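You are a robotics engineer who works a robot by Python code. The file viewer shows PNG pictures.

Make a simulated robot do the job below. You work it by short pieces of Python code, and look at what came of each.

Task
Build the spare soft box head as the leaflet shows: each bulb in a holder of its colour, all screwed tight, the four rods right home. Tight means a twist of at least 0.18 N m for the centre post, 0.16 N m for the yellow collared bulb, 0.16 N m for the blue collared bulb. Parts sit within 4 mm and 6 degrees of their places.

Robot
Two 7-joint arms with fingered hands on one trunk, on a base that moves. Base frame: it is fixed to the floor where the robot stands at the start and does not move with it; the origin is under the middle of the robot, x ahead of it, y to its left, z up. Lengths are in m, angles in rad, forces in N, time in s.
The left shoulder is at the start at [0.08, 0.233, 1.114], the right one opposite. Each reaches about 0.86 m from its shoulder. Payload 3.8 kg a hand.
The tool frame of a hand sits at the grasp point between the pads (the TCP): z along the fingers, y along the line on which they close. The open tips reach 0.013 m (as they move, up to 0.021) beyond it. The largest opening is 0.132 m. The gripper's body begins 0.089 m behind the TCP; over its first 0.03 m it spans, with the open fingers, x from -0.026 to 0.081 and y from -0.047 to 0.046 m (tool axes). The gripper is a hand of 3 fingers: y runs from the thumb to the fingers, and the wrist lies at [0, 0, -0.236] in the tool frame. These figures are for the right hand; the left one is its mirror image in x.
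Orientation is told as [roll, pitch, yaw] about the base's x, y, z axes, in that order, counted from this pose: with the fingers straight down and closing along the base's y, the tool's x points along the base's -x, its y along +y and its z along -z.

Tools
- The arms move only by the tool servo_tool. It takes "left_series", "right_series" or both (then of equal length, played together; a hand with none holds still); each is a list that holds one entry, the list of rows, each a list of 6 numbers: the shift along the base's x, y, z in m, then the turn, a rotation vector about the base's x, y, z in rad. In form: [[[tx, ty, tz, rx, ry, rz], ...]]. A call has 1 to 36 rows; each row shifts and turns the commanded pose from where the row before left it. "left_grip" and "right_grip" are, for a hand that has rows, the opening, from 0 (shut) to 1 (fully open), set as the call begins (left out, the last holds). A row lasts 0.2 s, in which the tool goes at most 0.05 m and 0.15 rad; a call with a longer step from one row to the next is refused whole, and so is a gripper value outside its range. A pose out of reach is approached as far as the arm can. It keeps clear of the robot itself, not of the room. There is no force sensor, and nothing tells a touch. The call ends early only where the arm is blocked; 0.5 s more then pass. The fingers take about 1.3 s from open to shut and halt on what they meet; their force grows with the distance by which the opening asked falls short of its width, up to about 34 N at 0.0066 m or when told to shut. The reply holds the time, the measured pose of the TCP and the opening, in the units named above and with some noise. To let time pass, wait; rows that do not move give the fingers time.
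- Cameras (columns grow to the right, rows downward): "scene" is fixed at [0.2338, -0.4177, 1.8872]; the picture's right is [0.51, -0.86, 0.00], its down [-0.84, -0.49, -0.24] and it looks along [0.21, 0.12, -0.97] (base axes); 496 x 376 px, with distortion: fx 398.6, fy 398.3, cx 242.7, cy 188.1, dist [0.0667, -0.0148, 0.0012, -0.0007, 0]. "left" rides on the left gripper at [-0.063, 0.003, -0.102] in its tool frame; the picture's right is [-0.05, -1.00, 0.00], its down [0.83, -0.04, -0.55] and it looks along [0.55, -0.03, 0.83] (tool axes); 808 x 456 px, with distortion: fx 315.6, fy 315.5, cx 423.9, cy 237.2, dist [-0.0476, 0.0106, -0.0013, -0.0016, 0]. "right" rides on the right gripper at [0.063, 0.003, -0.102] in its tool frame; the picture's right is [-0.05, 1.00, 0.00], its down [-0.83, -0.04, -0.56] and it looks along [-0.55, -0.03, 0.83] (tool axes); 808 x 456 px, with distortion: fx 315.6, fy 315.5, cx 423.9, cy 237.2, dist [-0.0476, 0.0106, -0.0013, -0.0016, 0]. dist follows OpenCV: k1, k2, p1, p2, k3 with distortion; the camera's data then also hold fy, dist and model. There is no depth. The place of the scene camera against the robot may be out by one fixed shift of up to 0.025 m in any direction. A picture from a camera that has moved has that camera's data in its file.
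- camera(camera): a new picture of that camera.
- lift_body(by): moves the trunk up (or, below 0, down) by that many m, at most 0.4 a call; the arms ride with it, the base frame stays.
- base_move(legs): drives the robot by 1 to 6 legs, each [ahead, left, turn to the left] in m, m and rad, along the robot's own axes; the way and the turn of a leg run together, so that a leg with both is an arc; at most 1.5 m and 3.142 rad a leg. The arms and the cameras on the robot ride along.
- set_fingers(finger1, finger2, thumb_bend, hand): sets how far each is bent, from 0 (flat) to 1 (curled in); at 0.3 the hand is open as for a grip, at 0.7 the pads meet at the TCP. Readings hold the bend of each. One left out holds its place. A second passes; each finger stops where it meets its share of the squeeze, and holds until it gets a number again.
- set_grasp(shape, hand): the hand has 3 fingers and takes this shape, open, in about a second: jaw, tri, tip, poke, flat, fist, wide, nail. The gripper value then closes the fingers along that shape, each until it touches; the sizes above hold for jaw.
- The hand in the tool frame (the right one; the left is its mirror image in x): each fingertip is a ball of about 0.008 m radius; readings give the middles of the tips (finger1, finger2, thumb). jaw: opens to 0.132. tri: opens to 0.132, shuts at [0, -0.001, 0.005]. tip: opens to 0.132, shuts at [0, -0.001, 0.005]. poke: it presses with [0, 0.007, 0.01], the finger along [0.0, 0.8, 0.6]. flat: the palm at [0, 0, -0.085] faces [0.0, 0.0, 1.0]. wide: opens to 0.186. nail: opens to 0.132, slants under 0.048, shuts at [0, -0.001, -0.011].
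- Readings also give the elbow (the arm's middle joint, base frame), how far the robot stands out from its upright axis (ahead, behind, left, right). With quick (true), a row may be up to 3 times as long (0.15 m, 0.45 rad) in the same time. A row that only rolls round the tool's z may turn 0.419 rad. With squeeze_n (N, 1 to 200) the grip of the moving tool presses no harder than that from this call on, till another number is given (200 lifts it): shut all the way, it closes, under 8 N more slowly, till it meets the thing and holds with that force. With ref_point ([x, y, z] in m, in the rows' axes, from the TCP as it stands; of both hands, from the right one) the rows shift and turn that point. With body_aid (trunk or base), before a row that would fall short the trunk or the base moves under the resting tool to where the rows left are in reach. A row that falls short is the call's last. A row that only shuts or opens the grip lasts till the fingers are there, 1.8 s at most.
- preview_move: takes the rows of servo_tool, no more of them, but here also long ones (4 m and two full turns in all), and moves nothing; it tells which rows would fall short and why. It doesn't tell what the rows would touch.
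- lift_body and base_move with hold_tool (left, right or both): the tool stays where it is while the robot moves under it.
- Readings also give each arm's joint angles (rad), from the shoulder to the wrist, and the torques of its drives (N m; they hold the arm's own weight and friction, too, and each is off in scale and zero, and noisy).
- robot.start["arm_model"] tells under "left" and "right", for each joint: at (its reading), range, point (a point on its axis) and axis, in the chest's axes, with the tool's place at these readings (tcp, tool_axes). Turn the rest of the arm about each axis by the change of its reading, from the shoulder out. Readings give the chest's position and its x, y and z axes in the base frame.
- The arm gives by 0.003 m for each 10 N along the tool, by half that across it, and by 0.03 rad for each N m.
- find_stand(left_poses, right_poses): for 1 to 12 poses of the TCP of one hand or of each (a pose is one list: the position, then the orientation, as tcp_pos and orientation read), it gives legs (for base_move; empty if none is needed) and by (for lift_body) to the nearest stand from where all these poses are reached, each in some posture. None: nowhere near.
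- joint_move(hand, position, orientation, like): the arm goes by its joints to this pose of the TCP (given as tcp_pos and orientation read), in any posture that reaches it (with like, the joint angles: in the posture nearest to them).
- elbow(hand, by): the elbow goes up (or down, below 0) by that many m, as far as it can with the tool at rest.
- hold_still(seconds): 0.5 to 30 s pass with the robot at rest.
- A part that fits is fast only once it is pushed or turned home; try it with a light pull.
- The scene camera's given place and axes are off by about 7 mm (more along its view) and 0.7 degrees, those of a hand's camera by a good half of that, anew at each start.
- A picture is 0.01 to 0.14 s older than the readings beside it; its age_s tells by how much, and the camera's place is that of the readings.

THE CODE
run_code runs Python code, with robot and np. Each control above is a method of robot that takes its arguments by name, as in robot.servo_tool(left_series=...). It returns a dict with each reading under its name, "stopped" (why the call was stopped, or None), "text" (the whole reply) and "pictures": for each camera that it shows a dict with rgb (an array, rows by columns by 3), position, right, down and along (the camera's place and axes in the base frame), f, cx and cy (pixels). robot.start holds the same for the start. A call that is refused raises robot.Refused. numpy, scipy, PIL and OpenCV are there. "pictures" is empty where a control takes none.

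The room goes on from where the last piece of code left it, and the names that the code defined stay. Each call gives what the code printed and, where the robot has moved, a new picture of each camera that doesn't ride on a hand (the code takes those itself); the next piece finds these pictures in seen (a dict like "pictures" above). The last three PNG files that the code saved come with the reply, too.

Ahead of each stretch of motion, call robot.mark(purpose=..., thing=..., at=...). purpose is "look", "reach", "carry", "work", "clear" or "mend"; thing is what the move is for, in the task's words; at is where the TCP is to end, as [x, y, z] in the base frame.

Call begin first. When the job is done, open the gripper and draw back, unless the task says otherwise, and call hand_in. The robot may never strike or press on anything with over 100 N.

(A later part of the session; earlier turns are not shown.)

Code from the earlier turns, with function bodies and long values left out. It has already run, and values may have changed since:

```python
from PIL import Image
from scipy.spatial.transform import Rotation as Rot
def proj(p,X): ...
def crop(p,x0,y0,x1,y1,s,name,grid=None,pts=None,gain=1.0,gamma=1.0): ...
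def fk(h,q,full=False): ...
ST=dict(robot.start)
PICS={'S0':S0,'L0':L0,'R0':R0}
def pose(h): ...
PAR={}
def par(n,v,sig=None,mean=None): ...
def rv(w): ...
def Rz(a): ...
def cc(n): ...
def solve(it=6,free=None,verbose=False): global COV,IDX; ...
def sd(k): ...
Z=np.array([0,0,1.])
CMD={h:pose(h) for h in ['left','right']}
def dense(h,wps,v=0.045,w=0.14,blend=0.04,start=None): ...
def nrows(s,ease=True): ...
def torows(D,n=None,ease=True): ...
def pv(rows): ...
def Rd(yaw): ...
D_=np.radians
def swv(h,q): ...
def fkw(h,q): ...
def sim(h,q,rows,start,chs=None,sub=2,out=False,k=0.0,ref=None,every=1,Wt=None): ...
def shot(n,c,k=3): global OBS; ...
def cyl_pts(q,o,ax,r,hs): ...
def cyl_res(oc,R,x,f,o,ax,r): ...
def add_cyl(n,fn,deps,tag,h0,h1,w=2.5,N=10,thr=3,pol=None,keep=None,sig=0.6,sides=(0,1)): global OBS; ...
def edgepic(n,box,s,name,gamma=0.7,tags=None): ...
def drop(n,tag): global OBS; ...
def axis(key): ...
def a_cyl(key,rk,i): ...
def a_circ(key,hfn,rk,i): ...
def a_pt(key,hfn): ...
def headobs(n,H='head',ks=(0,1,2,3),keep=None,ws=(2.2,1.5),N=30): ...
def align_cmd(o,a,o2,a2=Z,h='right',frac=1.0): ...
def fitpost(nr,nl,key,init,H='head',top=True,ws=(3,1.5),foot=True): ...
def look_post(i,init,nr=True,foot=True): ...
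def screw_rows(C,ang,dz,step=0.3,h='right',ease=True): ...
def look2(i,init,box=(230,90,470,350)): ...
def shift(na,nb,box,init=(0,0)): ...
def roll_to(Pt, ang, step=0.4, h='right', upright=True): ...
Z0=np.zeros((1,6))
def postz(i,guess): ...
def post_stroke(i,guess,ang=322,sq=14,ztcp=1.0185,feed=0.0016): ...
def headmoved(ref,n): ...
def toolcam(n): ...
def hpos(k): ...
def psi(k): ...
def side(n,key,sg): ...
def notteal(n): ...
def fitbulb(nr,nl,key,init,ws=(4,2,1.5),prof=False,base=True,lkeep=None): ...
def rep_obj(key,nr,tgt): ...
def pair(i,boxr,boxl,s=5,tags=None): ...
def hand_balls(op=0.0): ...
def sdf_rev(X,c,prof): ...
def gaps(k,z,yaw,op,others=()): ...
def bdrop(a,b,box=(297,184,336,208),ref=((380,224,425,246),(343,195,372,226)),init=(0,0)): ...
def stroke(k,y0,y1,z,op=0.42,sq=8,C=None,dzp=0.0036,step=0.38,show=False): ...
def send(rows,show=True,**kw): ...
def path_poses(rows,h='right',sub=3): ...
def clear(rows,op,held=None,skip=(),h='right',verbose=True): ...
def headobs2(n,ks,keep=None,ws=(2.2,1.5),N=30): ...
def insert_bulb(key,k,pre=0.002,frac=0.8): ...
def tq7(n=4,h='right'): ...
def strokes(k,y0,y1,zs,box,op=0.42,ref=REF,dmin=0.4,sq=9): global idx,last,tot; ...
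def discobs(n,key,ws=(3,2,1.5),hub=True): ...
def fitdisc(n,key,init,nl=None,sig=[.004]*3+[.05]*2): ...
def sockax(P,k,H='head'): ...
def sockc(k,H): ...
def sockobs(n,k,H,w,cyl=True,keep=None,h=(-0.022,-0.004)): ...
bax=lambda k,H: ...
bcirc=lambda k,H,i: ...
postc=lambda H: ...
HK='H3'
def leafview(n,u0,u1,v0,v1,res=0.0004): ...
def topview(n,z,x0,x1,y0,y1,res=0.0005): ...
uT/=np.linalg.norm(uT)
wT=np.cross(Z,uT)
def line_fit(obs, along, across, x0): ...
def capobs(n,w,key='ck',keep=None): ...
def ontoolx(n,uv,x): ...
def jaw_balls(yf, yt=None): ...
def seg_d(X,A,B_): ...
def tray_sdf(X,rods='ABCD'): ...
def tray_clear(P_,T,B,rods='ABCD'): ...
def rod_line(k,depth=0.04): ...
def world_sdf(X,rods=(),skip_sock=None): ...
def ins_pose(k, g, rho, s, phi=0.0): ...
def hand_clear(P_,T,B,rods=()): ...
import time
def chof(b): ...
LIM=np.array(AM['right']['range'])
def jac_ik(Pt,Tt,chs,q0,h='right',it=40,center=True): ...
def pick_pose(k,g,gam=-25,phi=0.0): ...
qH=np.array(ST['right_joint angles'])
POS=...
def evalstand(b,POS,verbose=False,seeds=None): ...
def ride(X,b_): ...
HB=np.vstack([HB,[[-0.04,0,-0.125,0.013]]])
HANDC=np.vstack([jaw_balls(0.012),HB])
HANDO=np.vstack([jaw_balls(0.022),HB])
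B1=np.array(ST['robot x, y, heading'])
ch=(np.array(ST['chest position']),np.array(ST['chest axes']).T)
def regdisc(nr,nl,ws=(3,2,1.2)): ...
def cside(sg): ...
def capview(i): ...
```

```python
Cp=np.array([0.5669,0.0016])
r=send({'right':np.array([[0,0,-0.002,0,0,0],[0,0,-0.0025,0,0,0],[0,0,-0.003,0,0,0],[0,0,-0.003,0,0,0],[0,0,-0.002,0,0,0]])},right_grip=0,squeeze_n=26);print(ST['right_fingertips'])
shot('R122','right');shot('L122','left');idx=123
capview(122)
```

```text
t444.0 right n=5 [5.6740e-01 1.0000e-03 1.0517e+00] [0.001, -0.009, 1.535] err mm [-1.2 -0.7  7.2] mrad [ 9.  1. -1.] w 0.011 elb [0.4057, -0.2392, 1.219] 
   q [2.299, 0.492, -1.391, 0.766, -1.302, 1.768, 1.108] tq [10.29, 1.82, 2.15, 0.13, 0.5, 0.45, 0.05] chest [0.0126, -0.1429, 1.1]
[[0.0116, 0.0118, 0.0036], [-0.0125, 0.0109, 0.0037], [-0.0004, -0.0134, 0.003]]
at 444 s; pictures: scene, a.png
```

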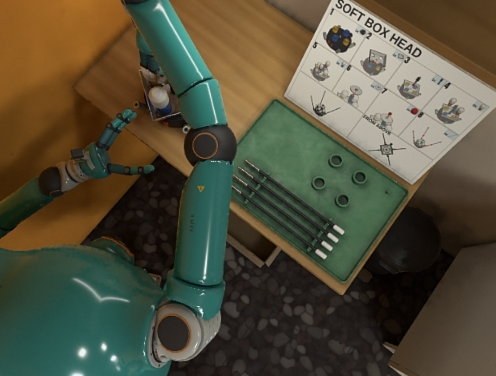

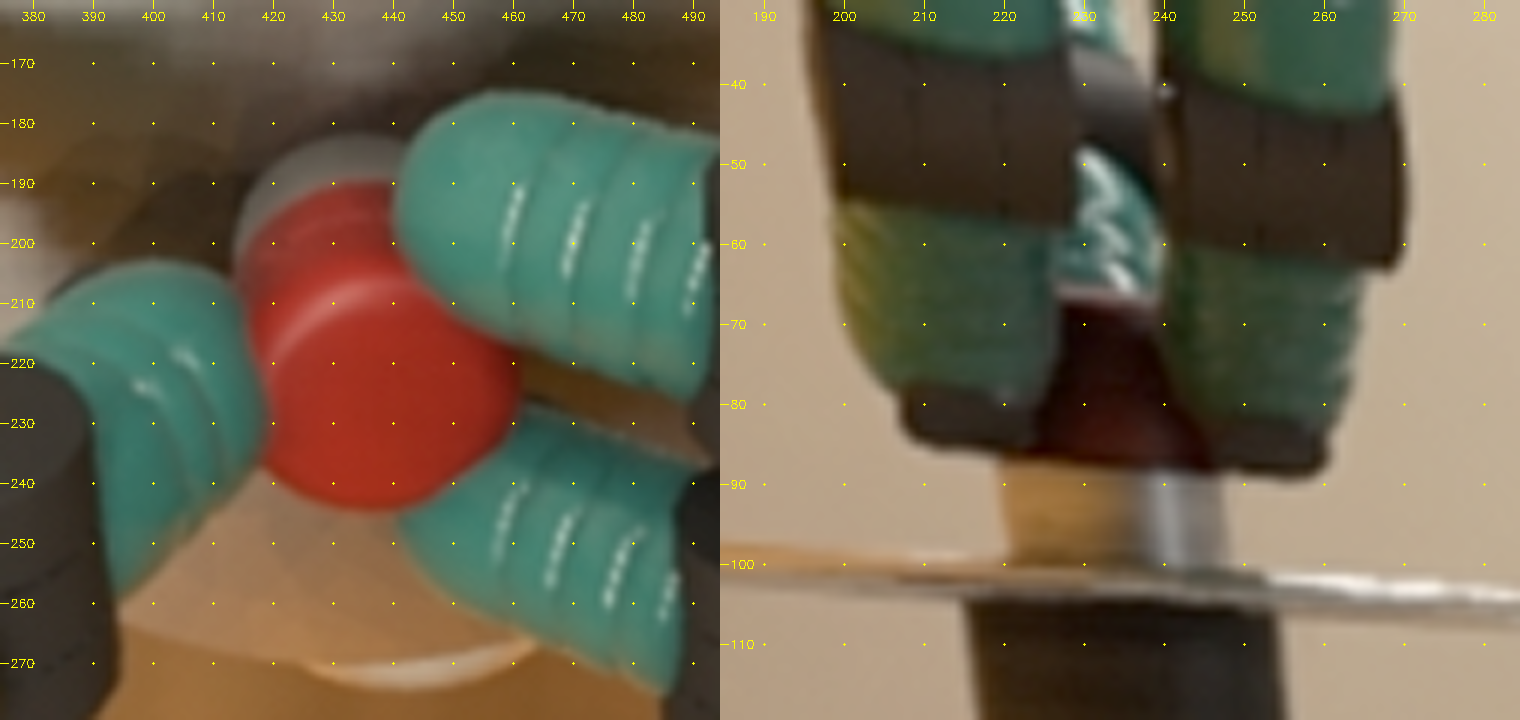

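```python
rows=screw_rows(Cp,D_(-80),0.005,step=0.3)
if pv({'right':rows}):
    r=send({'right':rows});print(ST['right_fingertips'])
    shot('R123','right');shot('L123','left');idx=124
    capview(123)
```

```text
preview 6 rows: every row is in reach
t445.6 right n=6 [ 0.5646 -0.0018  1.0519] [0.0, -0.006, 0.148] err mm [-2.6 -1.7  2.4] mrad [ 1. -6.  8.] w 0.0105 elb [0.4025, -0.2442, 1.2265] 
   q [2.327, 0.508, -1.466, 0.796, -1.237, 1.742, 2.501] tq [16.49, 4.42, 3.4, -1.75, -0.76, -0.81, 0.13] chest [0.0124, -0.1431, 1.0998]
[[0.0119, 0.0083, 0.0038], [-0.0121, 0.0126, 0.0044], [-0.0004, -0.0134, 0.003]]
at 446 s; pictures: scene, a.png
```

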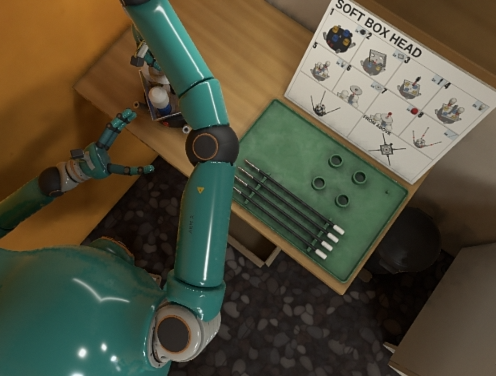

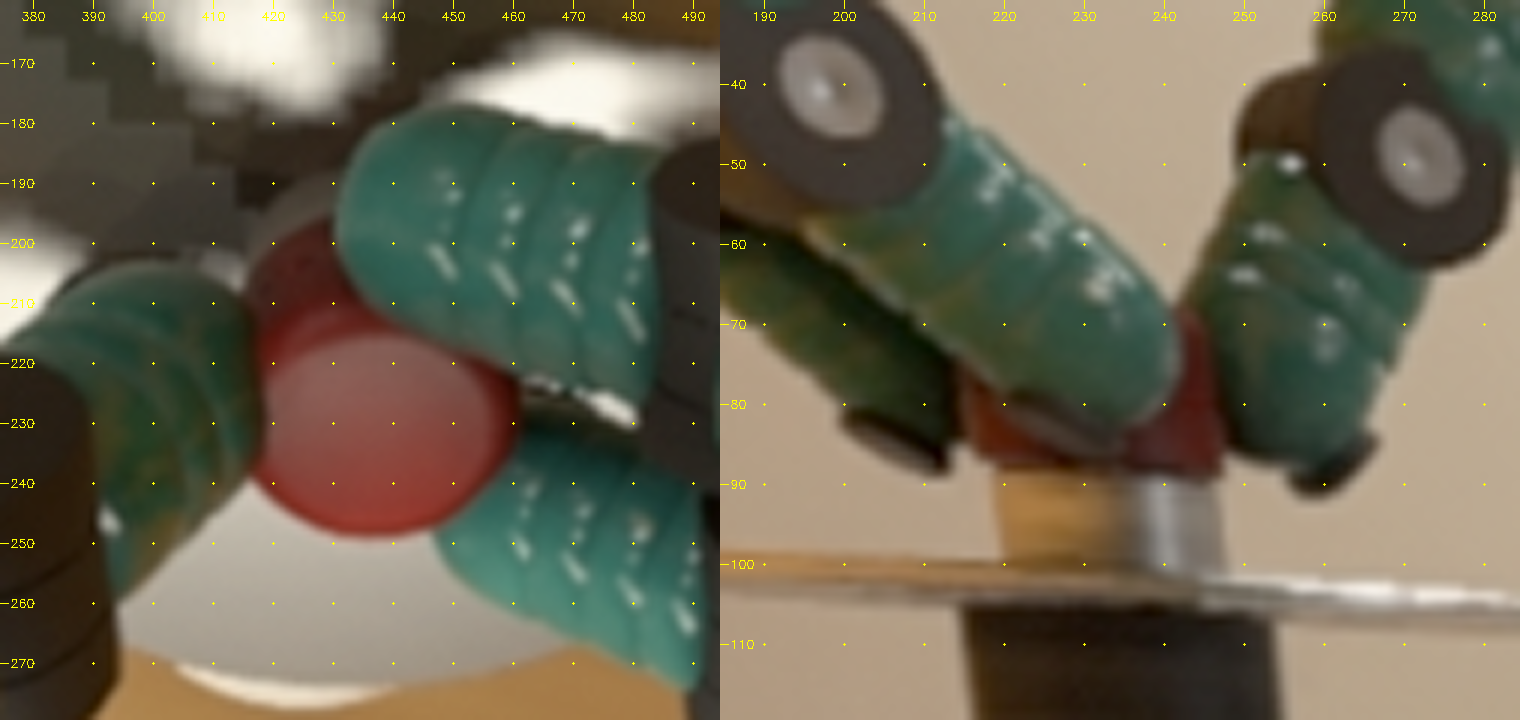

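```python
print(CMD['right'][0])
r=send({'right':np.array([[0,0,0.003,0,0,0],[0,0,0.0025,0,0,0],[0,0,0.002,0,0,0]])},right_grip=0,squeeze_n=7);print(ST['right_fingertips'])
shot('R124','right');shot('L124','left');idx=125
capview(124)
```

```text
[ 5.67245312e-01 -6.46830326e-05  1.04950000e+00]
t446.6 right n=3 [ 5.6730e-01 -6.0000e-04  1.0531e+00] [-0.006, 0.0, 0.145] err mm [ 0.1 -0.5 -3.9] mrad [-6. -1.  5.] w 0.0094 elb [0.4023, -0.2437, 1.2281] 
   q [2.332, 0.497, -1.468, 0.773, -1.236, 1.754, 2.494] tq [22.42, 5.91, 5.94, -2.17, -0.74, -0.87, 0.07] chest [0.0137, -0.1437, 1.0998]
[[0.012, 0.0093, 0.0048], [-0.0109, 0.0145, 0.0055], [-0.0001, -0.0145, 0.0039]]
at 447 s; pictures: scene, a.png
```

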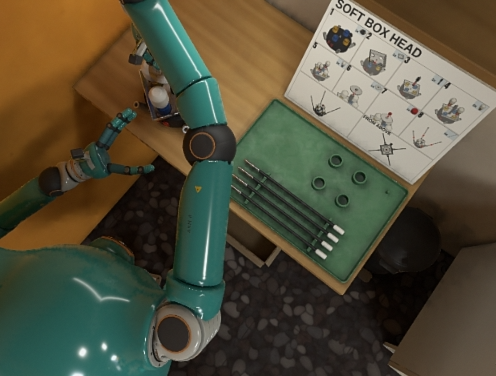

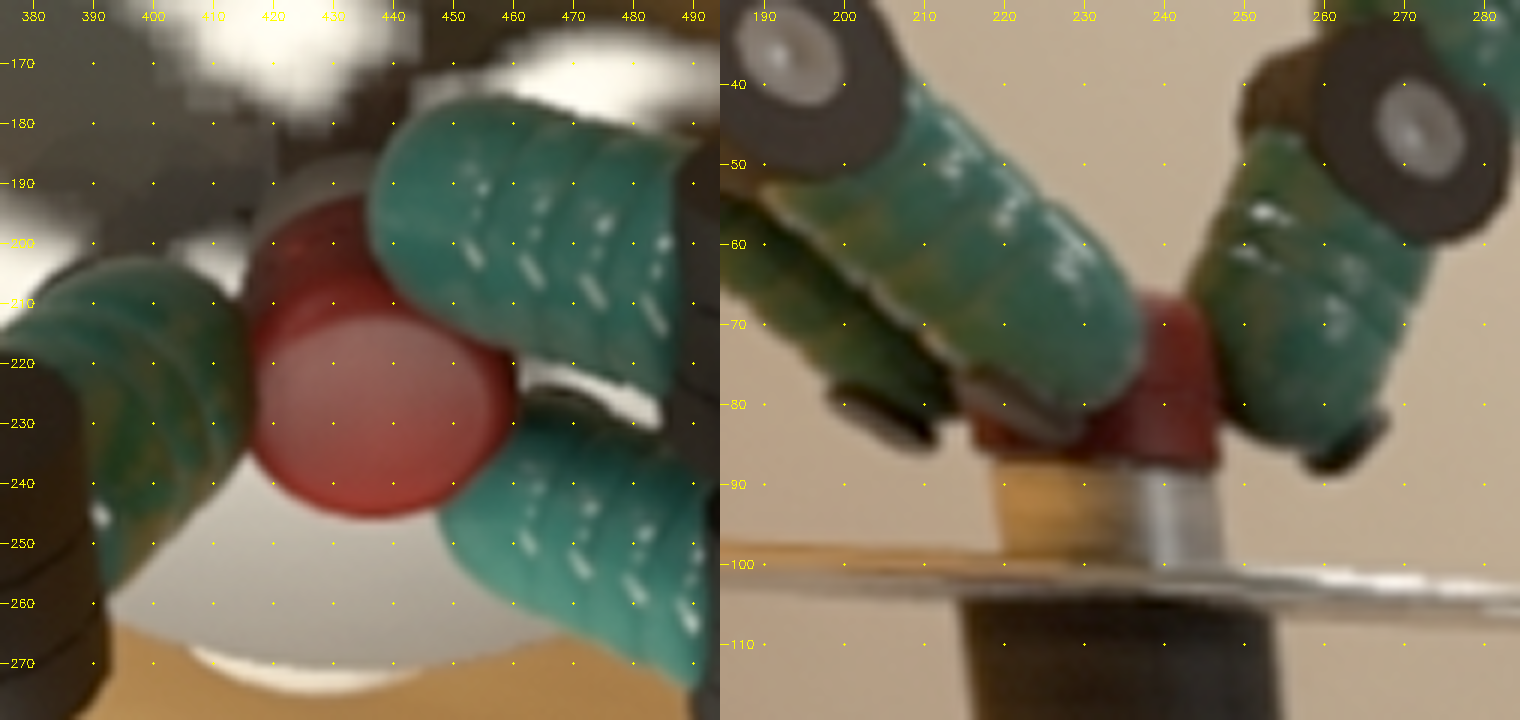

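```python
q_start=np.array([2.304,0.897,-1.386,1.319,-1.206,1.77,1.497]);q_end=np.array([1.948,2.361,-1.717,2.115,-1.374,1.381,0.525])
st=fkw('right',q_start);Pe,Te=fkw('right',q_end)
d_=dense('right',[((0.47,-0.36,1.03),Rd(D_(80))),((Pe[0],Pe[1],0.96),Te),(Pe,None,0.025)],start=st);rows_t=torows(d_,nrows(d_[2]))
for k_ in (0,0.02,0.05,0.1):
    tr=sim('right',q_start,rows_t,st,k=k_);print(k_,tr[-1][0].round(2),round(swv('right',tr[-1][0])))
print('actual',q_end,round(swv('right',q_end)),'start sw',round(swv('right',q_start)),'now',round(swv('right',np.array(ST['right_joint angles']))))
POS['FL']=[ins_pose(0,0.17,r_,0.02) for r_ in(15,25,35,45)]
for name,k_,g_,rs in (('FL',0,0.17,(15,25,35,45)),('FL',0,0.15,(35,45,55)),('FR',3,0.15,(45,60,75,90)),('NL',1,0.15,(-45,-60,-75,-90)),('NR',2,0.18,(-90,-105,-120,-135))):
    for r_ in rs:
        P_,T=ins_pose(k_,g_,r_,0.02);out=[]
        for q0 in (qH,np.array([1.7,1.3,-1.2,2.0,0.2,-1.0,-2.0]),np.array([1.7,1.3,-1.2,2.0,0.2,1.0,2.0])):
            q,err,mg,pts=jac_ik(P_,T,ch,q0,it=30)
            if err<0.003: out.append((q.round(2).tolist(),round(swv('right',q))))
        c=min(hand_clear(*ins_pose(k_,g_,r_,s),HANDO) for s in(0.02,-0.048))
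        print(name,g_,r_,int(c[0]*1000),c[1],out)
```

```text
0 [ 1.95  2.36 -1.72  2.12 -1.37  1.38  0.53] 105
0.02 [ 1.41  2.37 -1.37  2.11 -1.2   1.15  0.46] 121
0.05 [ 1.19  2.39 -1.23  2.11 -1.11  1.05  0.41] 128
0.1 [ 1.18  2.4  -1.22  2.11 -1.11  1.05  0.4 ] 128
actual [ 1.948  2.361 -1.717  2.115 -1.374  1.381  0.525] 106 start sw 98 now 104
FL 0.17 15 -3 disc [([2.06, 0.58, -1.32, 0.89, -1.31, 0.58, -1.61], 93), ([2.27, 0.58, -1.85, 0.89, -0.6, 0.38, -1.9], 122)]
FL 0.17 25 10 bulb [([2.0, 0.49, -1.09, 0.63, -1.07, 0.77, -2.06], 79), ([2.13, 0.52, -1.57, 0.63, -0.5, 0.66, -2.23], 107)]
FL 0.17 35 18 bulb []
FL 0.17 45 31 bulb []
FL 0.15 35 5 bulb []
FL 0.15 45 15 bulb []
FL 0.15 55 25 bulb []
FR 0.15 45 15 bulb [([2.23, 1.08, -1.77, 1.87, -2.59, 1.24, 0.61], 114), ([2.26, 1.08, -1.81, 1.87, 0.55, -1.23, -2.51], 116), ([1.27, -0.1, 0.22, 1.84, 2.69, 1.38, -1.12], -8)]
FR 0.15 60 30 bulb [([1.76, 1.22, -1.26, 1.95, -2.85, 1.04, 0.39], 95), ([2.14, 1.23, -1.76, 1.95, 0.26, -0.97, -2.45], 113)]
FR 0.15 75 38 bulb [([1.04, 0.75, -0.2, 1.9, -2.72, 0.87, -0.6], 43), ([1.94, 1.35, -1.64, 1.93, -0.1, -0.66, -2.3], 109), ([2.36, 1.25, -2.2, 1.92, 2.85, 0.71, 1.29], 128)]
FR 0.15 90 44 bulb [([1.0, 0.92, -0.28, 1.77, -2.29, 0.43, -0.85], 53), ([1.54, 1.36, -1.22, 1.8, -0.64, -0.31, -1.99], 97), ([1.78, 1.38, -1.55, 1.8, 2.3, 0.41, 1.45], 107)]
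NL 0.15 -45 15 bulb [([2.13, 0.94, -1.56, 1.95, 0.93, -0.2, 2.08], 106), ([2.44, 0.88, -1.96, 1.94, -0.81, -0.17, -2.29], 126), ([2.09, 0.93, -1.51, 1.95, 0.99, -0.23, 1.99], 104)]
NL 0.15 -60 24 bulb [([1.7, 0.79, -1.09, 2.11, 0.49, -0.74, 2.17], 81), ([2.59, 0.76, -2.13, 2.11, -0.32, -0.65, -2.63], 137), ([1.6, 0.74, -0.97, 2.11, 0.54, -0.8, 2.03], 73)]
NL 0.15 -75 29 bulb [([1.51, 0.58, -0.98, 2.18, 0.1, -1.1, 2.19], 67), ([2.61, 0.59, -2.14, 2.18, -0.09, -1.09, -2.7], 142), ([1.36, 0.46, -0.83, 2.18, 0.12, -1.12, 1.96], 54)]
NL 0.15 -90 38 bulb [([1.4, 0.37, -1.01, 2.15, -0.29, -1.33, 2.19], 58), ([2.61, 0.38, -2.11, 2.15, 0.12, -1.48, -2.69], 145), ([1.22, 0.23, -0.86, 2.14, -0.33, -1.25, 1.94], 43)]
NR 0.18 -90 60 bulb [([1.83, 1.3, -1.53, 1.53, 0.16, 1.52, 2.39], 106), ([2.23, 1.23, -2.15, 1.52, -2.73, -1.6, -1.02], 128), ([1.82, 1.3, -1.52, 1.53, 0.16, 1.52, 2.39], 106)]
NR 0.18 -105 57 table [([1.64, 1.43, -1.4, 1.73, 0.28, 1.29, 2.31], 105), ([2.09, 1.4, -2.02, 1.72, -2.64, -1.38, -1.06], 122), ([1.64, 1.43, -1.4, 1.73, 0.28, 1.29, 2.31], 105)]
NR 0.18 -120 29 table [([1.4, 1.53, -1.24, 1.93, 0.46, 1.06, 2.15], 104), ([1.79, 1.54, -1.73, 1.93, -2.54, -1.14, -1.15], 115), ([1.4, 1.53, -1.23, 1.93, 0.46, 1.06, 2.15], 104)]
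NR 0.18 -135 4 table [([1.12, 1.58, -1.03, 2.12, 0.73, 0.87, 1.87], 103), ([1.36, 1.61, -1.34, 2.13, -2.33, -0.93, -1.36], 110), ([1.14, 1.58, -1.06, 2.12, 0.74, 0.88, 1.86], 104)]
at 447 s; pictures: none, as the robot has not moved
```

```python
par('rr',[0.004,0.0039],[.0005,.0005])
def rodcyl(k,i=0):
    def f(P):
        A,B_=P['rodtip'+k],P['rodend'+k];d=B_-A;return A,d/np.linalg.norm(d),P['rr'][i]
    return f
def inpic(n,m=3):
    kk=notteal(n);return lambda uv,X:(uv[:,0]>m)&(uv[:,0]<808-m)&(uv[:,1]>m)&(uv[:,1]<456-m)&kk(np.clip(uv,0,[807,455]),X)
def rodobs(n,ks,w,h=(0.09,0.255),N=14):
    for k in ks: add_cyl(n,rodcyl(k),['rodtip'+k,'rodend'+k,'rr'],'rod'+k,h[0],h[1],w=w,N=N,thr=4,pol=[1,1,1],keep=inpic(n))
RP=['R63','R64','R81','R82','R113','R114']
fr=['rr']+[p+k for k in 'ABCD' for p in('rodtip','rodend')]
for w in (2.5,1.8,1.3):
    for n in RP: rodobs(n,'ABCD' if n not in('R113','R114') else 'ABC',w)
    solve(3,free=fr+['pic_'+n for n in RP])
print(PAR['rr'])
for k in 'ABCD': print(k,PAR['rodtip'+k].round(4),PAR['rodend'+k].round(4),(sd('rodtip'+k)*1000).round(2),round(PAR['rodtip'+k]@wT,4),round(PAR['rodend'+k]@wT,4))
Image.fromarray(np.vstack([edgepic('R113',(300,220,560,456),3.5,None,0.6,'rod'),edgepic('R81',(150,80,410,300),3.5,None,0.6,'rod')])).save('a.png')
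crop(PICS['L113'],470,200,808,330,4,'b.png',grid=10,gamma=0.7)
```

```text
[0.00370714 0.0039    ]
A [ 0.432  -0.2379  0.87  ] [ 0.3903 -0.5553  0.8697] [0.3  0.53 0.25] 0.459 0.4586
B [ 0.4574 -0.2412  0.8701] [ 0.4161 -0.5587  0.8698] [0.29 0.51 0.25] 0.4847 0.4846
C [ 0.4831 -0.2448  0.8701] [ 0.4417 -0.5619  0.8697] [0.25 0.47 0.24] 0.5106 0.5105
D [ 0.5087 -0.2484  0.8703] [ 0.4679 -0.5651  0.8701] [0.26 0.47 0.27] 0.5364 0.5369
at 447 s; pictures: a.png, b.png
```

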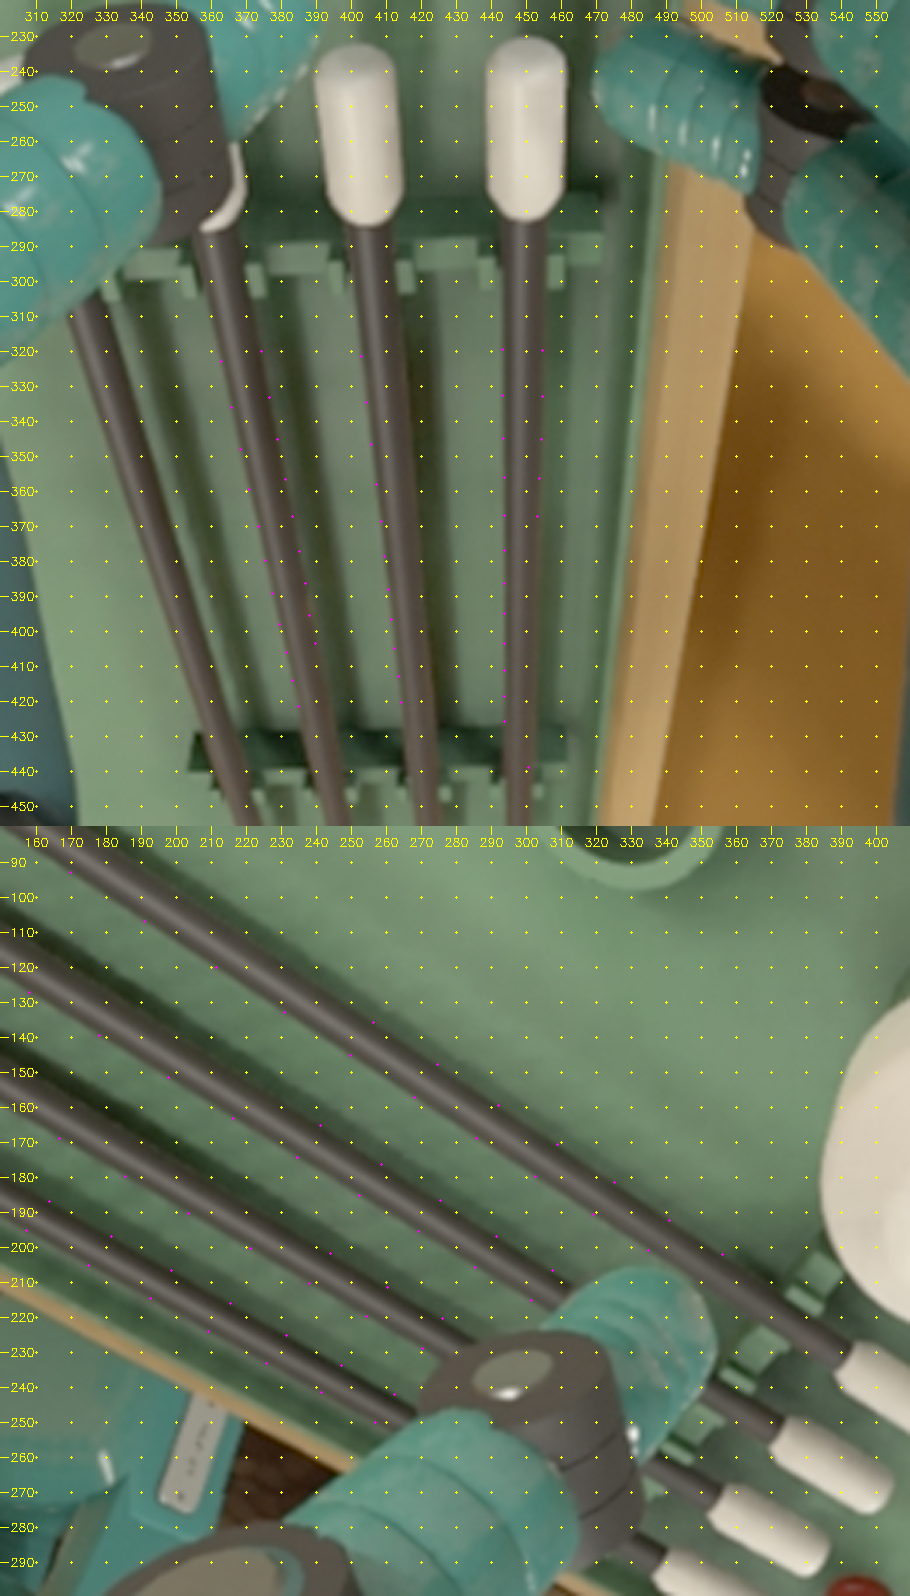

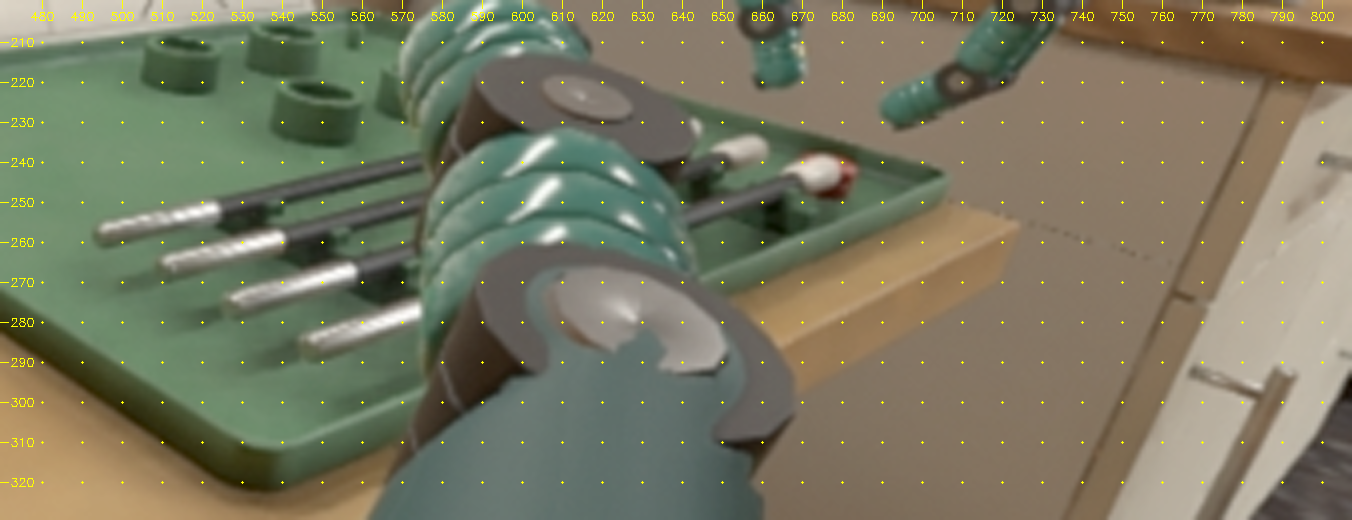

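```python
def rodballs(g,phi):
    d=np.array([-np.cos(D_(phi)),0,np.sin(D_(phi))]);c=np.array([0,-0.0004,0.0043])
    return np.array([[*(c+d*s),0.004 if s>g-0.29 else 0.0065] for s in np.linspace(g,g-0.322,28)])
def left_balls():
    q=np.array(ST['left_joint angles']);P_,T=pose('left');B=np.vstack([jaw_balls(ST['left_gripper_width']/2+0.008),HB])*np.array([-1,1,1,1])
    pts=ch[0]+fk('left',q,True)[2]@ch[1].T
    A=[[*(pts[3]+t*(pts[5]-pts[3])),0.05] for t in np.linspace(0,1,7)]
    return np.vstack([np.c_[P_+B[:,:3]@T.T,B[:,3]],A])
LB=left_balls()
def torso_d(X):
    c,R=ch;Y=(X-c)@R;q_=np.abs(Y-np.array([0.0,0,-0.08]))-np.array([0.06,0.09,0.2]);return np.linalg.norm(np.maximum(q_,0),axis=1)-0.07
def check_path(rows,q0=None,start=None,rod=None,rods=(),hand=None,skip=0,verbose=True,lb=True,rodskip=()):
    q0=np.array(ST['right_joint angles']) if q0 is None else q0;start=CMD['right'] if start is None else start;hand=HANDC if hand is None else hand
    tr=sim('right',q0,rows,start,k=0);P_,T=start;P_=P_.copy();res={};Q=np.array([q0]+[t[0] for t in tr])
    for i,r in enumerate(rows):
        P_=P_+r[:3];T=rv(r[3:])@T
        if i<skip: continue
        pts=ch[0]+fk('right',tr[i][0],True)[2]@ch[1].T
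        G={'h':np.c_[P_+hand[:,:3]@T.T,hand[:,3]],'arm':np.array([[*(pts[3]+t*(pts[5]-pts[3])),0.05] for t in np.linspace(0,1,7)]+[[*(pts[2]+t*(pts[3]-pts[2])),0.055] for t in (0.3,0.6)])}
        if rod is not None: G['rod']=np.c_[P_+rod[:,:3]@T.T,rod[:,3]]
        for g_,B in G.items():
            D=world_sdf(B[:,:3],rods)
            if lb: D['left']=(np.linalg.norm(B[:,None,:3]-LB[None,:,:3],axis=2)-LB[None,:,3]).min(1)
            if g_!='arm': D['torso']=torso_d(B[:,:3])
            if g_=='rod': D['ownarm']=(np.linalg.norm(B[:,None,:3]-G['arm'][None,:,:3],axis=2)-G['arm'][None,:,3]).min(1)
            for k,v_ in D.items():
                if g_=='rod' and k in rodskip: continue
                m=(v_-B[:,3]).min();key=g_+'-'+k
                if key not in res or m<res[key][0]: res[key]=(m,i)
    mg=np.minimum(Q-LIM[:,0],LIM[:,1]-Q);step=np.abs(np.diff(Q,axis=0)).max(0);err=max(t[2] for t in tr)
    if verbose:
        print(' n',len(rows),'qend',Q[-1].round(2),'margin',mg.min(0).round(2),'minJ4',Q[:,3].min().round(2),'step',step.round(2),'err',round(err,4))
        print('   ',{k:(int(v_[0]*1000),v_[1]) for k,v_ in sorted(res.items(),key=lambda x:x[1][0]) if v_[0]<0.05})
    return dict(q=Q[-1],Q=Q,end=(P_,T),res=res,mg=mg.min(),step=step.max(),err=err,minJ4=Q[:,3].min())
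def mk(wps,start=None,**kw):
    d_=dense('right',wps,start=start,**kw);return np.array(torows(d_,nrows(d_[2])))
def reach_rod(k,g,phi,gam=-26,start=None,pre=None,back=0.035):
    Pp,Tp=pick_pose(k,g,gam,phi)
    return (pre or [])+[(Pp-Tp[:,2]*0.11,Tp),(Pp-Tp[:,2]*back,None,0.025)],Pp,Tp
P_,T=CMD['right']
for g_,phi,rho in ((0.17,8,15),(0.17,8,22),(0.185,8,12),(0.185,5,18)):
    print(g_,phi,rho)
    wps,Pp,Tp=reach_rod('D',g_,phi,pre=[(P_+Z*0.025,None,0.012),((0.55,-0.17,1.06),Rd(D_(45)))])
    rows=mk(wps+[(Pp,None,0.01)],blend=0.025);a=check_path(rows,hand=HANDO,skip=3,verbose=g_==0.17 and rho==15)
    Pi,Ti=ins_pose(0,g_,rho,0.012,phi);ax0=sockax(PAR,0,HK)
    Tm=Rot.from_matrix([Tp,Ti]);from scipy.spatial.transform import Slerp;S_=Slerp([0,1],Tm)
    wps=[(Pp+Z*0.03,None,0.012),(Pp+Z*0.13,S_(0.12).as_matrix(),0.035),((0.68,-0.13,1.13),S_(0.65).as_matrix()),(Pi+ax0*0.045+np.array([0.0,-0.005,0]),Ti),(Pi,None,0.015)]
    rows=mk(wps,start=a['end'],blend=0.04);b_=check_path(rows,a['q'],a['end'],rod=rodballs(g_,phi),skip=3)
    c=check_path(mk([(Pi-ax0*0.06,None,0.01)],start=b_['end']),b_['q'],b_['end'],hand=HANDO)
```

```text
0.17 8 15
 n 21 qend [ 1.64  1.64 -1.41  1.59 -0.98  1.58  0.7 ] margin [0.6  0.88 1.1  0.66 1.63 0.14 0.51] minJ4 0.7 step [0.07 0.14 0.03 0.21 0.05 0.07 0.22] err 0.0
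    {'h-table': (-9, 20), 'h-disc': (21, 3)}
 n 28 qend [ 2.02  0.46 -1.    0.71 -1.55  0.89 -1.68] margin [0.83 0.74 1.16 0.34 1.24 0.2  1.12] minJ4 0.37 step [0.06 0.15 0.07 0.27 0.07 0.08 0.31] err 0.0001
    {'rod-bulb': (-7, 21), 'rod-disc': (0, 19), 'rod-refl': (1, 27), 'rod-sock': (3, 27), 'rod-body': (27, 27), 'rod-wall': (32, 24), 'h-table': (40, 3), 'rod-table': (47, 3)}
 n 7 qend [ 1.88  0.6  -1.06  1.03 -1.65  0.79 -1.49] margin [0.95 0.86 1.51 0.68 1.21 1.12 1.32] minJ4 0.71 step [0.02 0.03 0.01 0.06 0.02 0.02 0.04] err 0.0
    {'h-disc': (11, 6), 'h-bulb': (32, 6)}
0.17 8 22
 n 29 qend [ 2.16  0.22 -0.89  0.04 -1.24  1.04 -2.25] margin [0.78 0.62 1.16 0.   1.34 0.22 0.75] minJ4 0.04 step [0.07 0.19 0.07 0.38 0.09 0.07 0.36] err 0.0167
    {'rod-bulb': (-7, 22), 'rod-disc': (-2, 20), 'rod-refl': (1, 28), 'rod-sock': (3, 28), 'rod-body': (27, 28), 'rod-wall': (32, 25), 'h-table': (38, 3), 'rod-table': (43, 3)}
 n 7 qend [-1.15 -0.4  -2.56  0.04 -2.86 -2.    3.  ] margin [0.   0.01 0.   0.   0.   0.   0.  ] minJ4 0.04 step [3.26 0.62 1.7  0.   5.71 4.   5.29] err 1.2058
    {'h-disc': (20, 6), 'h-bulb': (29, 6)}
0.185 8 12
 n 28 qend [ 2.06  0.43 -1.03  0.67 -1.58  0.89 -1.63] margin [0.79 0.7  1.15 0.29 1.2  0.19 1.16] minJ4 0.33 step [0.06 0.15 0.06 0.25 0.07 0.08 0.3 ] err 0.0042
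    {'rod-bulb': (-5, 21), 'rod-disc': (0, 19), 'rod-refl': (1, 27), 'rod-sock': (3, 27), 'rod-body': (27, 27), 'rod-wall': (32, 24), 'h-table': (39, 3), 'rod-table': (46, 3)}
 n 7 qend [ 1.93  0.58 -1.09  1.01 -1.7   0.8  -1.41] margin [0.9  0.83 1.47 0.63 1.16 1.12 1.37] minJ4 0.67 step [0.02 0.03 0.01 0.07 0.02 0.01 0.04] err 0.0
    {'h-disc': (24, 6), 'h-bulb': (46, 6)}
0.185 5 18
 n 28 qend [ 2.02  0.43 -0.95  0.63 -1.47  0.87 -1.82] margin [0.81 0.7  1.15 0.23 1.24 0.19 0.97] minJ4 0.26 step [0.07 0.17 0.08 0.34 0.1  0.08 0.37] err 0.0059
    {'rod-bulb': (-4, 21), 'rod-disc': (-2, 19), 'rod-refl': (1, 27), 'rod-sock': (3, 27), 'rod-body': (27, 27), 'rod-wall': (32, 24), 'h-table': (41, 3), 'rod-table': (47, 3)}
 n 7 qend [ 1.87  0.58 -1.01  0.98 -1.57  0.77 -1.62] margin [0.95 0.84 1.55 0.59 1.3  1.14 1.19] minJ4 0.63 step [0.03 0.03 0.01 0.07 0.02 0.02 0.04] err 0.0
    {'h-disc': (21, 6), 'h-bulb': (37, 6)}
at 447 s; pictures: none, as the robot has not moved
```

```python
from scipy.spatial.transform import Slerp
chB1=ch;LB1=LB.copy();st1=(CMD['right'][0].copy(),CMD['right'][1].copy());q1=np.array(ST['right_joint angles'])
def moved(b_):
    Q=Rz(b_[2]-B1[2]);f=lambda X:np.r_[b_[:2],0]+(X-np.r_[B1[:2],0])@Q.T
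    return (f(chB1[0]),Q@chB1[1]),np.c_[f(LB1[:,:3]),LB1[:,3]],f,Q
def carry_wps(k,g,phi,rho,Pp,Tp,x,s0=0.012):
    Pi,Ti=ins_pose(k,g,rho,s0,phi);a=sockax(PAR,k,HK);S_=Slerp([0,1],Rot.from_matrix([Tp,Ti]))
    return [(Pp+Z*0.03,None,0.012),(Pp+Z*0.10,S_(0.06).as_matrix(),0.035),(x[0:3],S_(np.clip(x[3],0.1,1)).as_matrix()),(x[4:7],S_(np.clip(x[7],0.1,1)).as_matrix()),(Pi+a*0.025,Ti,0.03),(Pi,None,0.012)],Pi,Ti
def fast_clear(rows,start,rod,rods,skip=3,last=3):
    P_,T=start;P_=P_.copy();XS=[];RS=[];n=len(rows)
    for i,r in enumerate(rows):
        P_=P_+r[:3];T=rv(r[3:])@T
        if skip<=i<n-last: B=np.vstack([rod[::2],HB,HANDC[:90:6]]);XS.append(P_+B[:,:3]@T.T);RS.append(B[:,3])
    X=np.vstack(XS);R_=np.concatenate(RS);D=world_sdf(X,rods);D['left']=(np.linalg.norm(X[:,None]-LB[None,::3,:3],axis=2)-LB[None,::3,3]).min(1)-0.02;D['torso']=torso_d(X)-0.02
    return {k:(v_-R_).min() for k,v_ in D.items()}
def opt_carry(k,g,phi,rho,Pp,Tp,q0,x0,rods,n=120,seed=0):
    rng=np.random.default_rng(seed);rod=rodballs(g,phi)
    def cost(x):
        wps,Pi,Ti=carry_wps(k,g,phi,rho,Pp,Tp,x);d_=dense('right',wps,start=(Pp,Tp),blend=0.04);rows=np.array(torows(d_,nrows(d_[2])))
        c=fast_clear(rows,(Pp,Tp),rod,rods);cost=d_[2][-1]*0.03+np.linalg.norm(rows[:,:3],axis=1).sum()+sum(max(0,0.022-v_)*60 for v_ in c.values())
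        tr=sim('right',q0,rows,(Pp,Tp),k=0,sub=1);Q=np.array([q0]+[t[0] for t in tr]);mg=np.minimum(Q-LIM[:,0],LIM[:,1]-Q).min(0);mg[3]=min(Q[:,3].min()-0.4,LIM[3,1]-Q[:,3].max()+0.1)
        return cost+np.maximum(0,0.3-mg).sum()*3+max(t[2] for t in tr)*100+max(0,np.abs(np.diff(Q,axis=0)).max()-0.3)*3
    x=np.array(x0,float);c=cost(x);sg=np.array([.03,.03,.03,.1]*2)
    for i in range(n):
        y=x+sg*rng.normal(size=8)*(rng.random(8)<0.5)*(1-0.7*i/n);cy=cost(y)
        if cy<c: x,c=y,cy
    return x,c
qpick=np.array([1.64,1.64,-1.41,1.59,-0.98,1.58,0.7])
S2=np.array([-0.015,-0.17,0.48]);ch,LB,f_,Q_=moved(S2);t0=time.time()
Pp,Tp=pick_pose('D',0.17,-26,8);qp=jac_ik(Pp,Tp,ch,qpick,center=False)[0];print(qp.round(2),swv('right',qp))
xFL,c=opt_carry(0,0.17,8,25,Pp,Tp,qp,[0.62,-0.22,1.10,0.45,0.71,0.0,1.13,0.8],(),n=100);print(xFL.round(3),c,time.time()-t0)
wps,Pi,Ti=carry_wps(0,0.17,8,25,Pp,Tp,xFL);b_=check_path(mk(wps,start=(Pp,Tp)),qp,(Pp,Tp),rod=rodballs(0.17,8),skip=3)
c=check_path(mk([(Pi-sockax(PAR,0,HK)*0.06,None,0.01)],start=b_['end']),b_['q'],b_['end'],hand=HANDO)
```

```text
[ 1.52  1.98 -1.46  1.78 -0.9   1.44  0.66] 116.64400501081433
[ 0.608 -0.228  1.177  0.65   0.78   0.029  1.069  1.071] 2.016059068380329 22.641252994537354
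 n 33 qend [ 1.88  0.8  -0.98  0.96 -1.38  0.9  -1.73] margin [0.98 0.51 1.11 0.65 1.49 0.3  0.95] minJ4 0.73 step [0.05 0.15 0.07 0.24 0.04 0.11 0.28] err 0.0
    {'rod-refl': (1, 32), 'rod-sock': (3, 32), 'rod-body': (27, 32), 'rod-wall': (33, 30), 'h-table': (40, 3), 'rod-bulb': (40, 22), 'rod-table': (46, 3)}
 n 7 qend [ 1.75  0.91 -1.01  1.2  -1.43  0.78 -1.63] margin [1.09 1.21 1.56 0.93 1.43 1.11 1.27] minJ4 0.96 step [0.02 0.02 0.   0.05 0.01 0.02 0.02] err 0.0
    {'h-disc': (25, 6), 'h-bulb': (29, 6)}
at 447 s; pictures: none, as the robot has not moved
```

```python
def back_wps(k,P_,T,nxt,g,phi,via=None,gam=-26):
    Pp,Tp=pick_pose(nxt,g,gam,phi);a=sockax(PAR,k,HK);S_=Slerp([0,1],Rot.from_matrix([T,Tp]))
    w=[(P_-T[:,2]*0.05+a*0.01,None,0.025)]
    for p,f in via or []: w.append((p,S_(f).as_matrix()))
    return w+[(Pp-Tp[:,2]*0.10,Tp),(Pp-Tp[:,2]*0.035,None,0.025)],Pp,Tp
LBfar=LB+np.array([-1,0,0,0]);LBn=LB.copy()
state=c;placed=[0];prev=0;t0=time.time();PLAN={}
for k,nxt,g_,phi,rho,via,x0 in ((3,'C',0.16,8,50,[((0.66,-0.05,1.12),0.25),((0.58,-0.28,1.05),0.7)],[0.52,-0.34,1.05,0.4,0.63,-0.22,1.10,0.85]),
                                (1,'B',0.16,8,-35,[((0.55,-0.3,1.03),0.6)],[0.44,-0.25,1.07,0.35,0.39,0.0,1.11,0.8]),
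                                (2,'A',0.17,8,-95,[((0.40,-0.15,1.07),0.4)],[0.42,-0.33,1.04,0.4,0.41,-0.22,1.09,0.85])):
    LB=LBn if k==3 else LBfar
    w,Pp,Tp=back_wps(prev,*state['end'],nxt,g_,phi,via);print('socket',k,'reach')
    a=check_path(mk(w+[(Pp,None,0.01)],start=state['end']),state['q'],state['end'],hand=HANDO,rods=placed,skip=2)
    x,c_=opt_carry(k,g_,phi,rho,Pp,Tp,a['q'],x0,placed,n=40);print(' carry',x.round(3),round(c_,2));PLAN[k]=x
    wps,Pi,Ti=carry_wps(k,g_,phi,rho,Pp,Tp,x);b_=check_path(mk(wps,start=(Pp,Tp)),a['q'],(Pp,Tp),rod=rodballs(g_,phi),rods=placed,skip=3,rodskip=('refl','sock'))
    state=check_path(mk([(Pi-sockax(PAR,k,HK)*0.06,None,0.01)],start=b_['end']),b_['q'],b_['end'],hand=HANDO,rods=placed)
    placed=placed+[k];prev=k
print(time.time()-t0)
```

```text
socket 3 reach
 n 32 qend [ 1.62  2.01 -1.55  1.9  -0.91  1.4   0.73] margin [0.96 0.55 1.01 0.62 1.37 0.28 1.38] minJ4 1.2 step [0.04 0.07 0.04 0.08 0.04 0.08 0.21] err 0.0
    {'h-table': (-9, 31), 'h-rod0': (46, 2)}
 carry [ 0.522 -0.347  0.996  0.319  0.679 -0.231  1.113  1.007] 1.26
 n 26 qend [ 1.79  1.45 -1.22  2.06 -2.52  1.27  0.32] margin [1.04 0.49 1.01 0.27 0.34 0.34 2.19] minJ4 1.9 step [0.05 0.1  0.08 0.06 0.12 0.1  0.07] err 0.0
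    {'rod-body': (27, 25), 'h-table': (39, 3), 'rod-table': (49, 3)}
 n 7 qend [ 1.72  1.36 -1.27  2.11 -2.66  1.34  0.45] margin [1.17 1.12 1.3  0.4  0.2  0.67 2.55] minJ4 2.06 step [0.01 0.02 0.01 0.01 0.02 0.01 0.02] err 0.0
    {'h-bulb': (42, 6)}
socket 1 reach
 n 25 qend [ 1.49  2.07 -1.45  2.   -0.9   1.34  0.76] margin [1.1  0.48 1.12 0.23 0.2  0.25 2.17] minJ4 1.81 step [0.04 0.06 0.06 0.08 0.15 0.08 0.05] err 0.0
    {'h-table': (-9, 24), 'h-rod3': (40, 2)}
 carry [ 0.413 -0.275  1.051  0.262  0.328  0.015  1.061  0.754] 4.45
 n 25 qend [ 2.65  1.03 -2.18  1.97  0.34  0.09  2.97] margin [0.25 0.44 0.37 0.22 1.96 0.35 0.  ] minJ4 1.94 step [0.47 0.12 0.53 0.08 0.15 0.22 0.23] err 0.0
    {'rod-bulb': (18, 14), 'rod-torso': (22, 13), 'rod-body': (27, 24), 'h-table': (36, 3), 'rod-table': (46, 3)}
 n 7 qend [ 2.46  1.09 -2.11  1.97  0.27  0.06  2.87] margin [0.32 1.43 0.39 0.54 2.52 1.92 0.03] minJ4 1.97 step [0.03 0.01 0.01 0.   0.01 0.01 0.02] err 0.0
    {'h-bulb': (26, 6), 'h-disc': (31, 6)}
socket 2 reach
 n 27 qend [ 2.86  2.38 -2.5   2.06 -1.25  1.74  0.97] margin [0.03 0.19 0.07 0.4  1.61 0.09 0.11] minJ4 1.87 step [0.08 0.09 0.06 0.05 0.1  0.14 0.15] err 0.0
    {'h-table': (-9, 26), 'h-disc': (33, 2), 'h-rod1': (43, 2), 'h-bulb': (45, 3)}
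 carry [ 0.424 -0.335  0.96   0.41   0.432 -0.192  1.082  1.047] 3.54
 n 21 qend [ 2.52  1.59 -2.53  1.82  0.38  1.34  2.06] margin [0.08 0.19 0.   0.44 1.61 0.09 0.82] minJ4 1.7 step [0.11 0.1  0.09 0.06 0.13 0.08 0.12] err 0.0
    {'rod-table': (21, 9), 'rod-body': (27, 20), 'h-table': (41, 3)}
 n 7 qend [ 2.32  1.42 -2.48  1.7   0.48  1.36  1.9 ] margin [0.44 0.98 0.04 0.69 2.39 0.64 0.94] minJ4 1.7 step [0.04 0.03 0.01 0.02 0.02 0.01 0.03] err 0.0
    {}
25.11257028579712
at 447 s; pictures: none, as the robot has not moved
```

```python
qB=np.array([1.49,2.07,-1.45,2.0,-0.9,1.34,0.76]);LB=LBfar;t0=time.time()
for g_,rho,x0 in ((0.185,15,[0.44,-0.25,1.09,0.35,0.41,0.03,1.17,0.8]),(0.185,-10,[0.44,-0.25,1.09,0.35,0.40,0.03,1.15,0.8]),(0.16,-60,[0.44,-0.25,1.07,0.35,0.39,0.0,1.11,0.8])):
    Pp,Tp=pick_pose('B',g_,-26,8);qp=jac_ik(Pp,Tp,ch,qB,center=False)[0]
    x,c_=opt_carry(1,g_,8,rho,Pp,Tp,qp,x0,[0,3],n=50);print(g_,rho,'carry',x.round(3),round(c_,2))
    wps,Pi,Ti=carry_wps(1,g_,8,rho,Pp,Tp,x);b_=check_path(mk(wps,start=(Pp,Tp)),qp,(Pp,Tp),rod=rodballs(g_,8),rods=[0,3],skip=3,rodskip=('refl','sock'))
    check_path(mk([(Pi-sockax(PAR,1,HK)*0.06,None,0.01)],start=b_['end']),b_['q'],b_['end'],hand=HANDO,rods=[0,3])
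print(time.time()-t0)
```

```text
0.185 15 carry [ 0.385 -0.223  1.136  0.492  0.335  0.109  1.112  0.907] 3.62
 n 24 qend [ 2.49  0.45 -2.48  0.79  0.52  1.64  2.96] margin [0.36 0.39 0.09 0.53 1.97 0.1  0.  ] minJ4 0.77 step [0.2  0.15 0.29 0.19 0.18 0.12 0.29] err 0.0
    {'rod-bulb': (22, 14), 'rod-body': (27, 23), 'rod-ownarm': (27, 8), 'h-table': (39, 3), 'rod-table': (44, 3)}
 n 7 qend [ 2.42  0.48 -2.5   0.82  0.49  1.61  2.86] margin [0.47 0.85 0.06 0.76 2.34 0.37 0.04] minJ4 0.79 step [0.01 0.01 0.   0.01 0.01 0.01 0.02] err 0.0
    {'h-disc': (26, 6), 'h-bulb': (45, 6)}
0.185 -10 carry [ 0.451 -0.257  1.061  0.509  0.37   0.022  1.193  0.865] 5.07
 n 27 qend [ 2.69  0.79 -2.34  1.49  0.41  0.87  2.96] margin [0.03 0.39 0.22 0.53 1.97 0.25 0.  ] minJ4 1.48 step [0.44 0.16 0.52 0.05 0.19 0.14 0.21] err 0.0
    {'rod-bulb': (21, 15), 'rod-body': (27, 26), 'rod-disc': (35, 17), 'h-table': (39, 3), 'rod-table': (46, 3)}
 n 7 qend [ 2.58  0.83 -2.35  1.51  0.39  0.84  2.85] margin [0.28 1.2  0.22 1.   2.46 1.14 0.04] minJ4 1.49 step [0.02 0.01 0.   0.01 0.   0.01 0.02] err 0.0
    {'h-disc': (23, 6), 'h-bulb': (47, 6)}
0.16 -60 carry [ 0.501 -0.25   1.125  0.359  0.39   0.019  1.073  0.865] 7.61
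 n 27 qend [ 2.45  1.02 -1.89  2.26  0.31 -0.75  3.  ] margin [0.12 0.44 0.18 0.02 1.96 0.28 0.  ] minJ4 1.6 step [0.61 0.15 0.66 0.12 0.18 0.28 0.24] err 0.0
    {'rod-bulb': (-3, 19), 'rod-body': (27, 26), 'rod-disc': (30, 16), 'h-table': (37, 3), 'rod-table': (47, 3)}
 n 7 qend [ 2.26  1.07 -1.88  2.26  0.12 -0.75  3.  ] margin [0.52 1.43 0.68 0.25 2.55 1.25 0.  ] minJ4 2.26 step [0.03 0.01 0.   0.   0.03 0.   0.  ] err 0.0
    {'h-bulb': (42, 6)}
25.4760479927063
at 447 s; pictures: none, as the robot has not moved
```

```python
ch,LB=chB1,LB1.copy()
P_,T=CMD['right'];gD,phi=0.17,8
for gam in (-24,-26,-28,-30):
    Pp,Tp=pick_pose('D',gD,gam,phi);print(gam,tray_clear(Pp,Tp,jaw_balls(0.0137),'C'))
wps,Pp,Tp=reach_rod('D',gD,phi,gam=-26,pre=[(P_+Z*0.022,None,0.012),((0.55,-0.17,1.055),Rd(D_(45)))],back=0.03)
rows=np.vstack([[[0,0,-0.002,0,0,0]],Z0,mk(wps,start=(P_-Z*0.002,T),blend=0.02)]);a=check_path(rows,hand=HANDO,skip=5)
if pv({'right':rows}):
    robot.mark(purpose='reach',thing='first rod',at=Pp.tolist())
    r=send({'right':rows},right_grip=0.22)
    shot('R125','right');shot('L125','left');idx=126
    q=cc('R125');pts=np.vstack([proj(q,PAR['rodtip'+k]+np.outer(np.linspace(0,0.25,26),uT)) for k in 'ABCD'])
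    crop(q,250,0,650,456,2.3,'a.png',grid=20,pts=pts,gamma=0.7)
    crop(PICS['L125'],150,40,330,140,6,'b.png',grid=10,gamma=0.7)
```

```text
-24 {'floor': 0.3, 'rimN': 73.8, 'rimR': 199.7, 'rodC': 0.9}
-26 {'floor': -0.2, 'rimN': 74.9, 'rimR': 199.8, 'rodC': 1.2}
-28 {'floor': -0.6, 'rimN': 76.0, 'rimR': 199.9, 'rodC': 1.5}
-30 {'floor': -1.0, 'rimN': 76.9, 'rimR': 200.0, 'rodC': 1.9}
 n 19 qend [ 1.69  1.63 -1.39  1.52 -0.98  1.66  0.69] margin [0.6  0.88 1.1  0.67 1.63 0.14 0.51] minJ4 0.71 step [0.07 0.14 0.03 0.21 0.05 0.07 0.23] err 0.0
    {'h-table': (-1, 18), 'h-disc': (23, 5), 'h-bulb': (47, 6)}
preview 19 rows: every row is in reach
t450.8 right n=19 [ 0.5003 -0.4245  0.8999] [0.456, -0.125, 1.383] err mm [-0.2 -1.  -1.1] mrad [-1. -2.  3.] w 0.0284 elb [0.3329, -0.5968, 1.162] 
   q [1.726, 1.635, -1.443, 1.529, -0.969, 1.646, 0.681] tq [10.2, 5.69, 7.06, -0.73, 0.45, 0.17, 0.01] chest [0.0142, -0.1435, 1.0998]
at 451 s; pictures: scene, a.png, b.png
```

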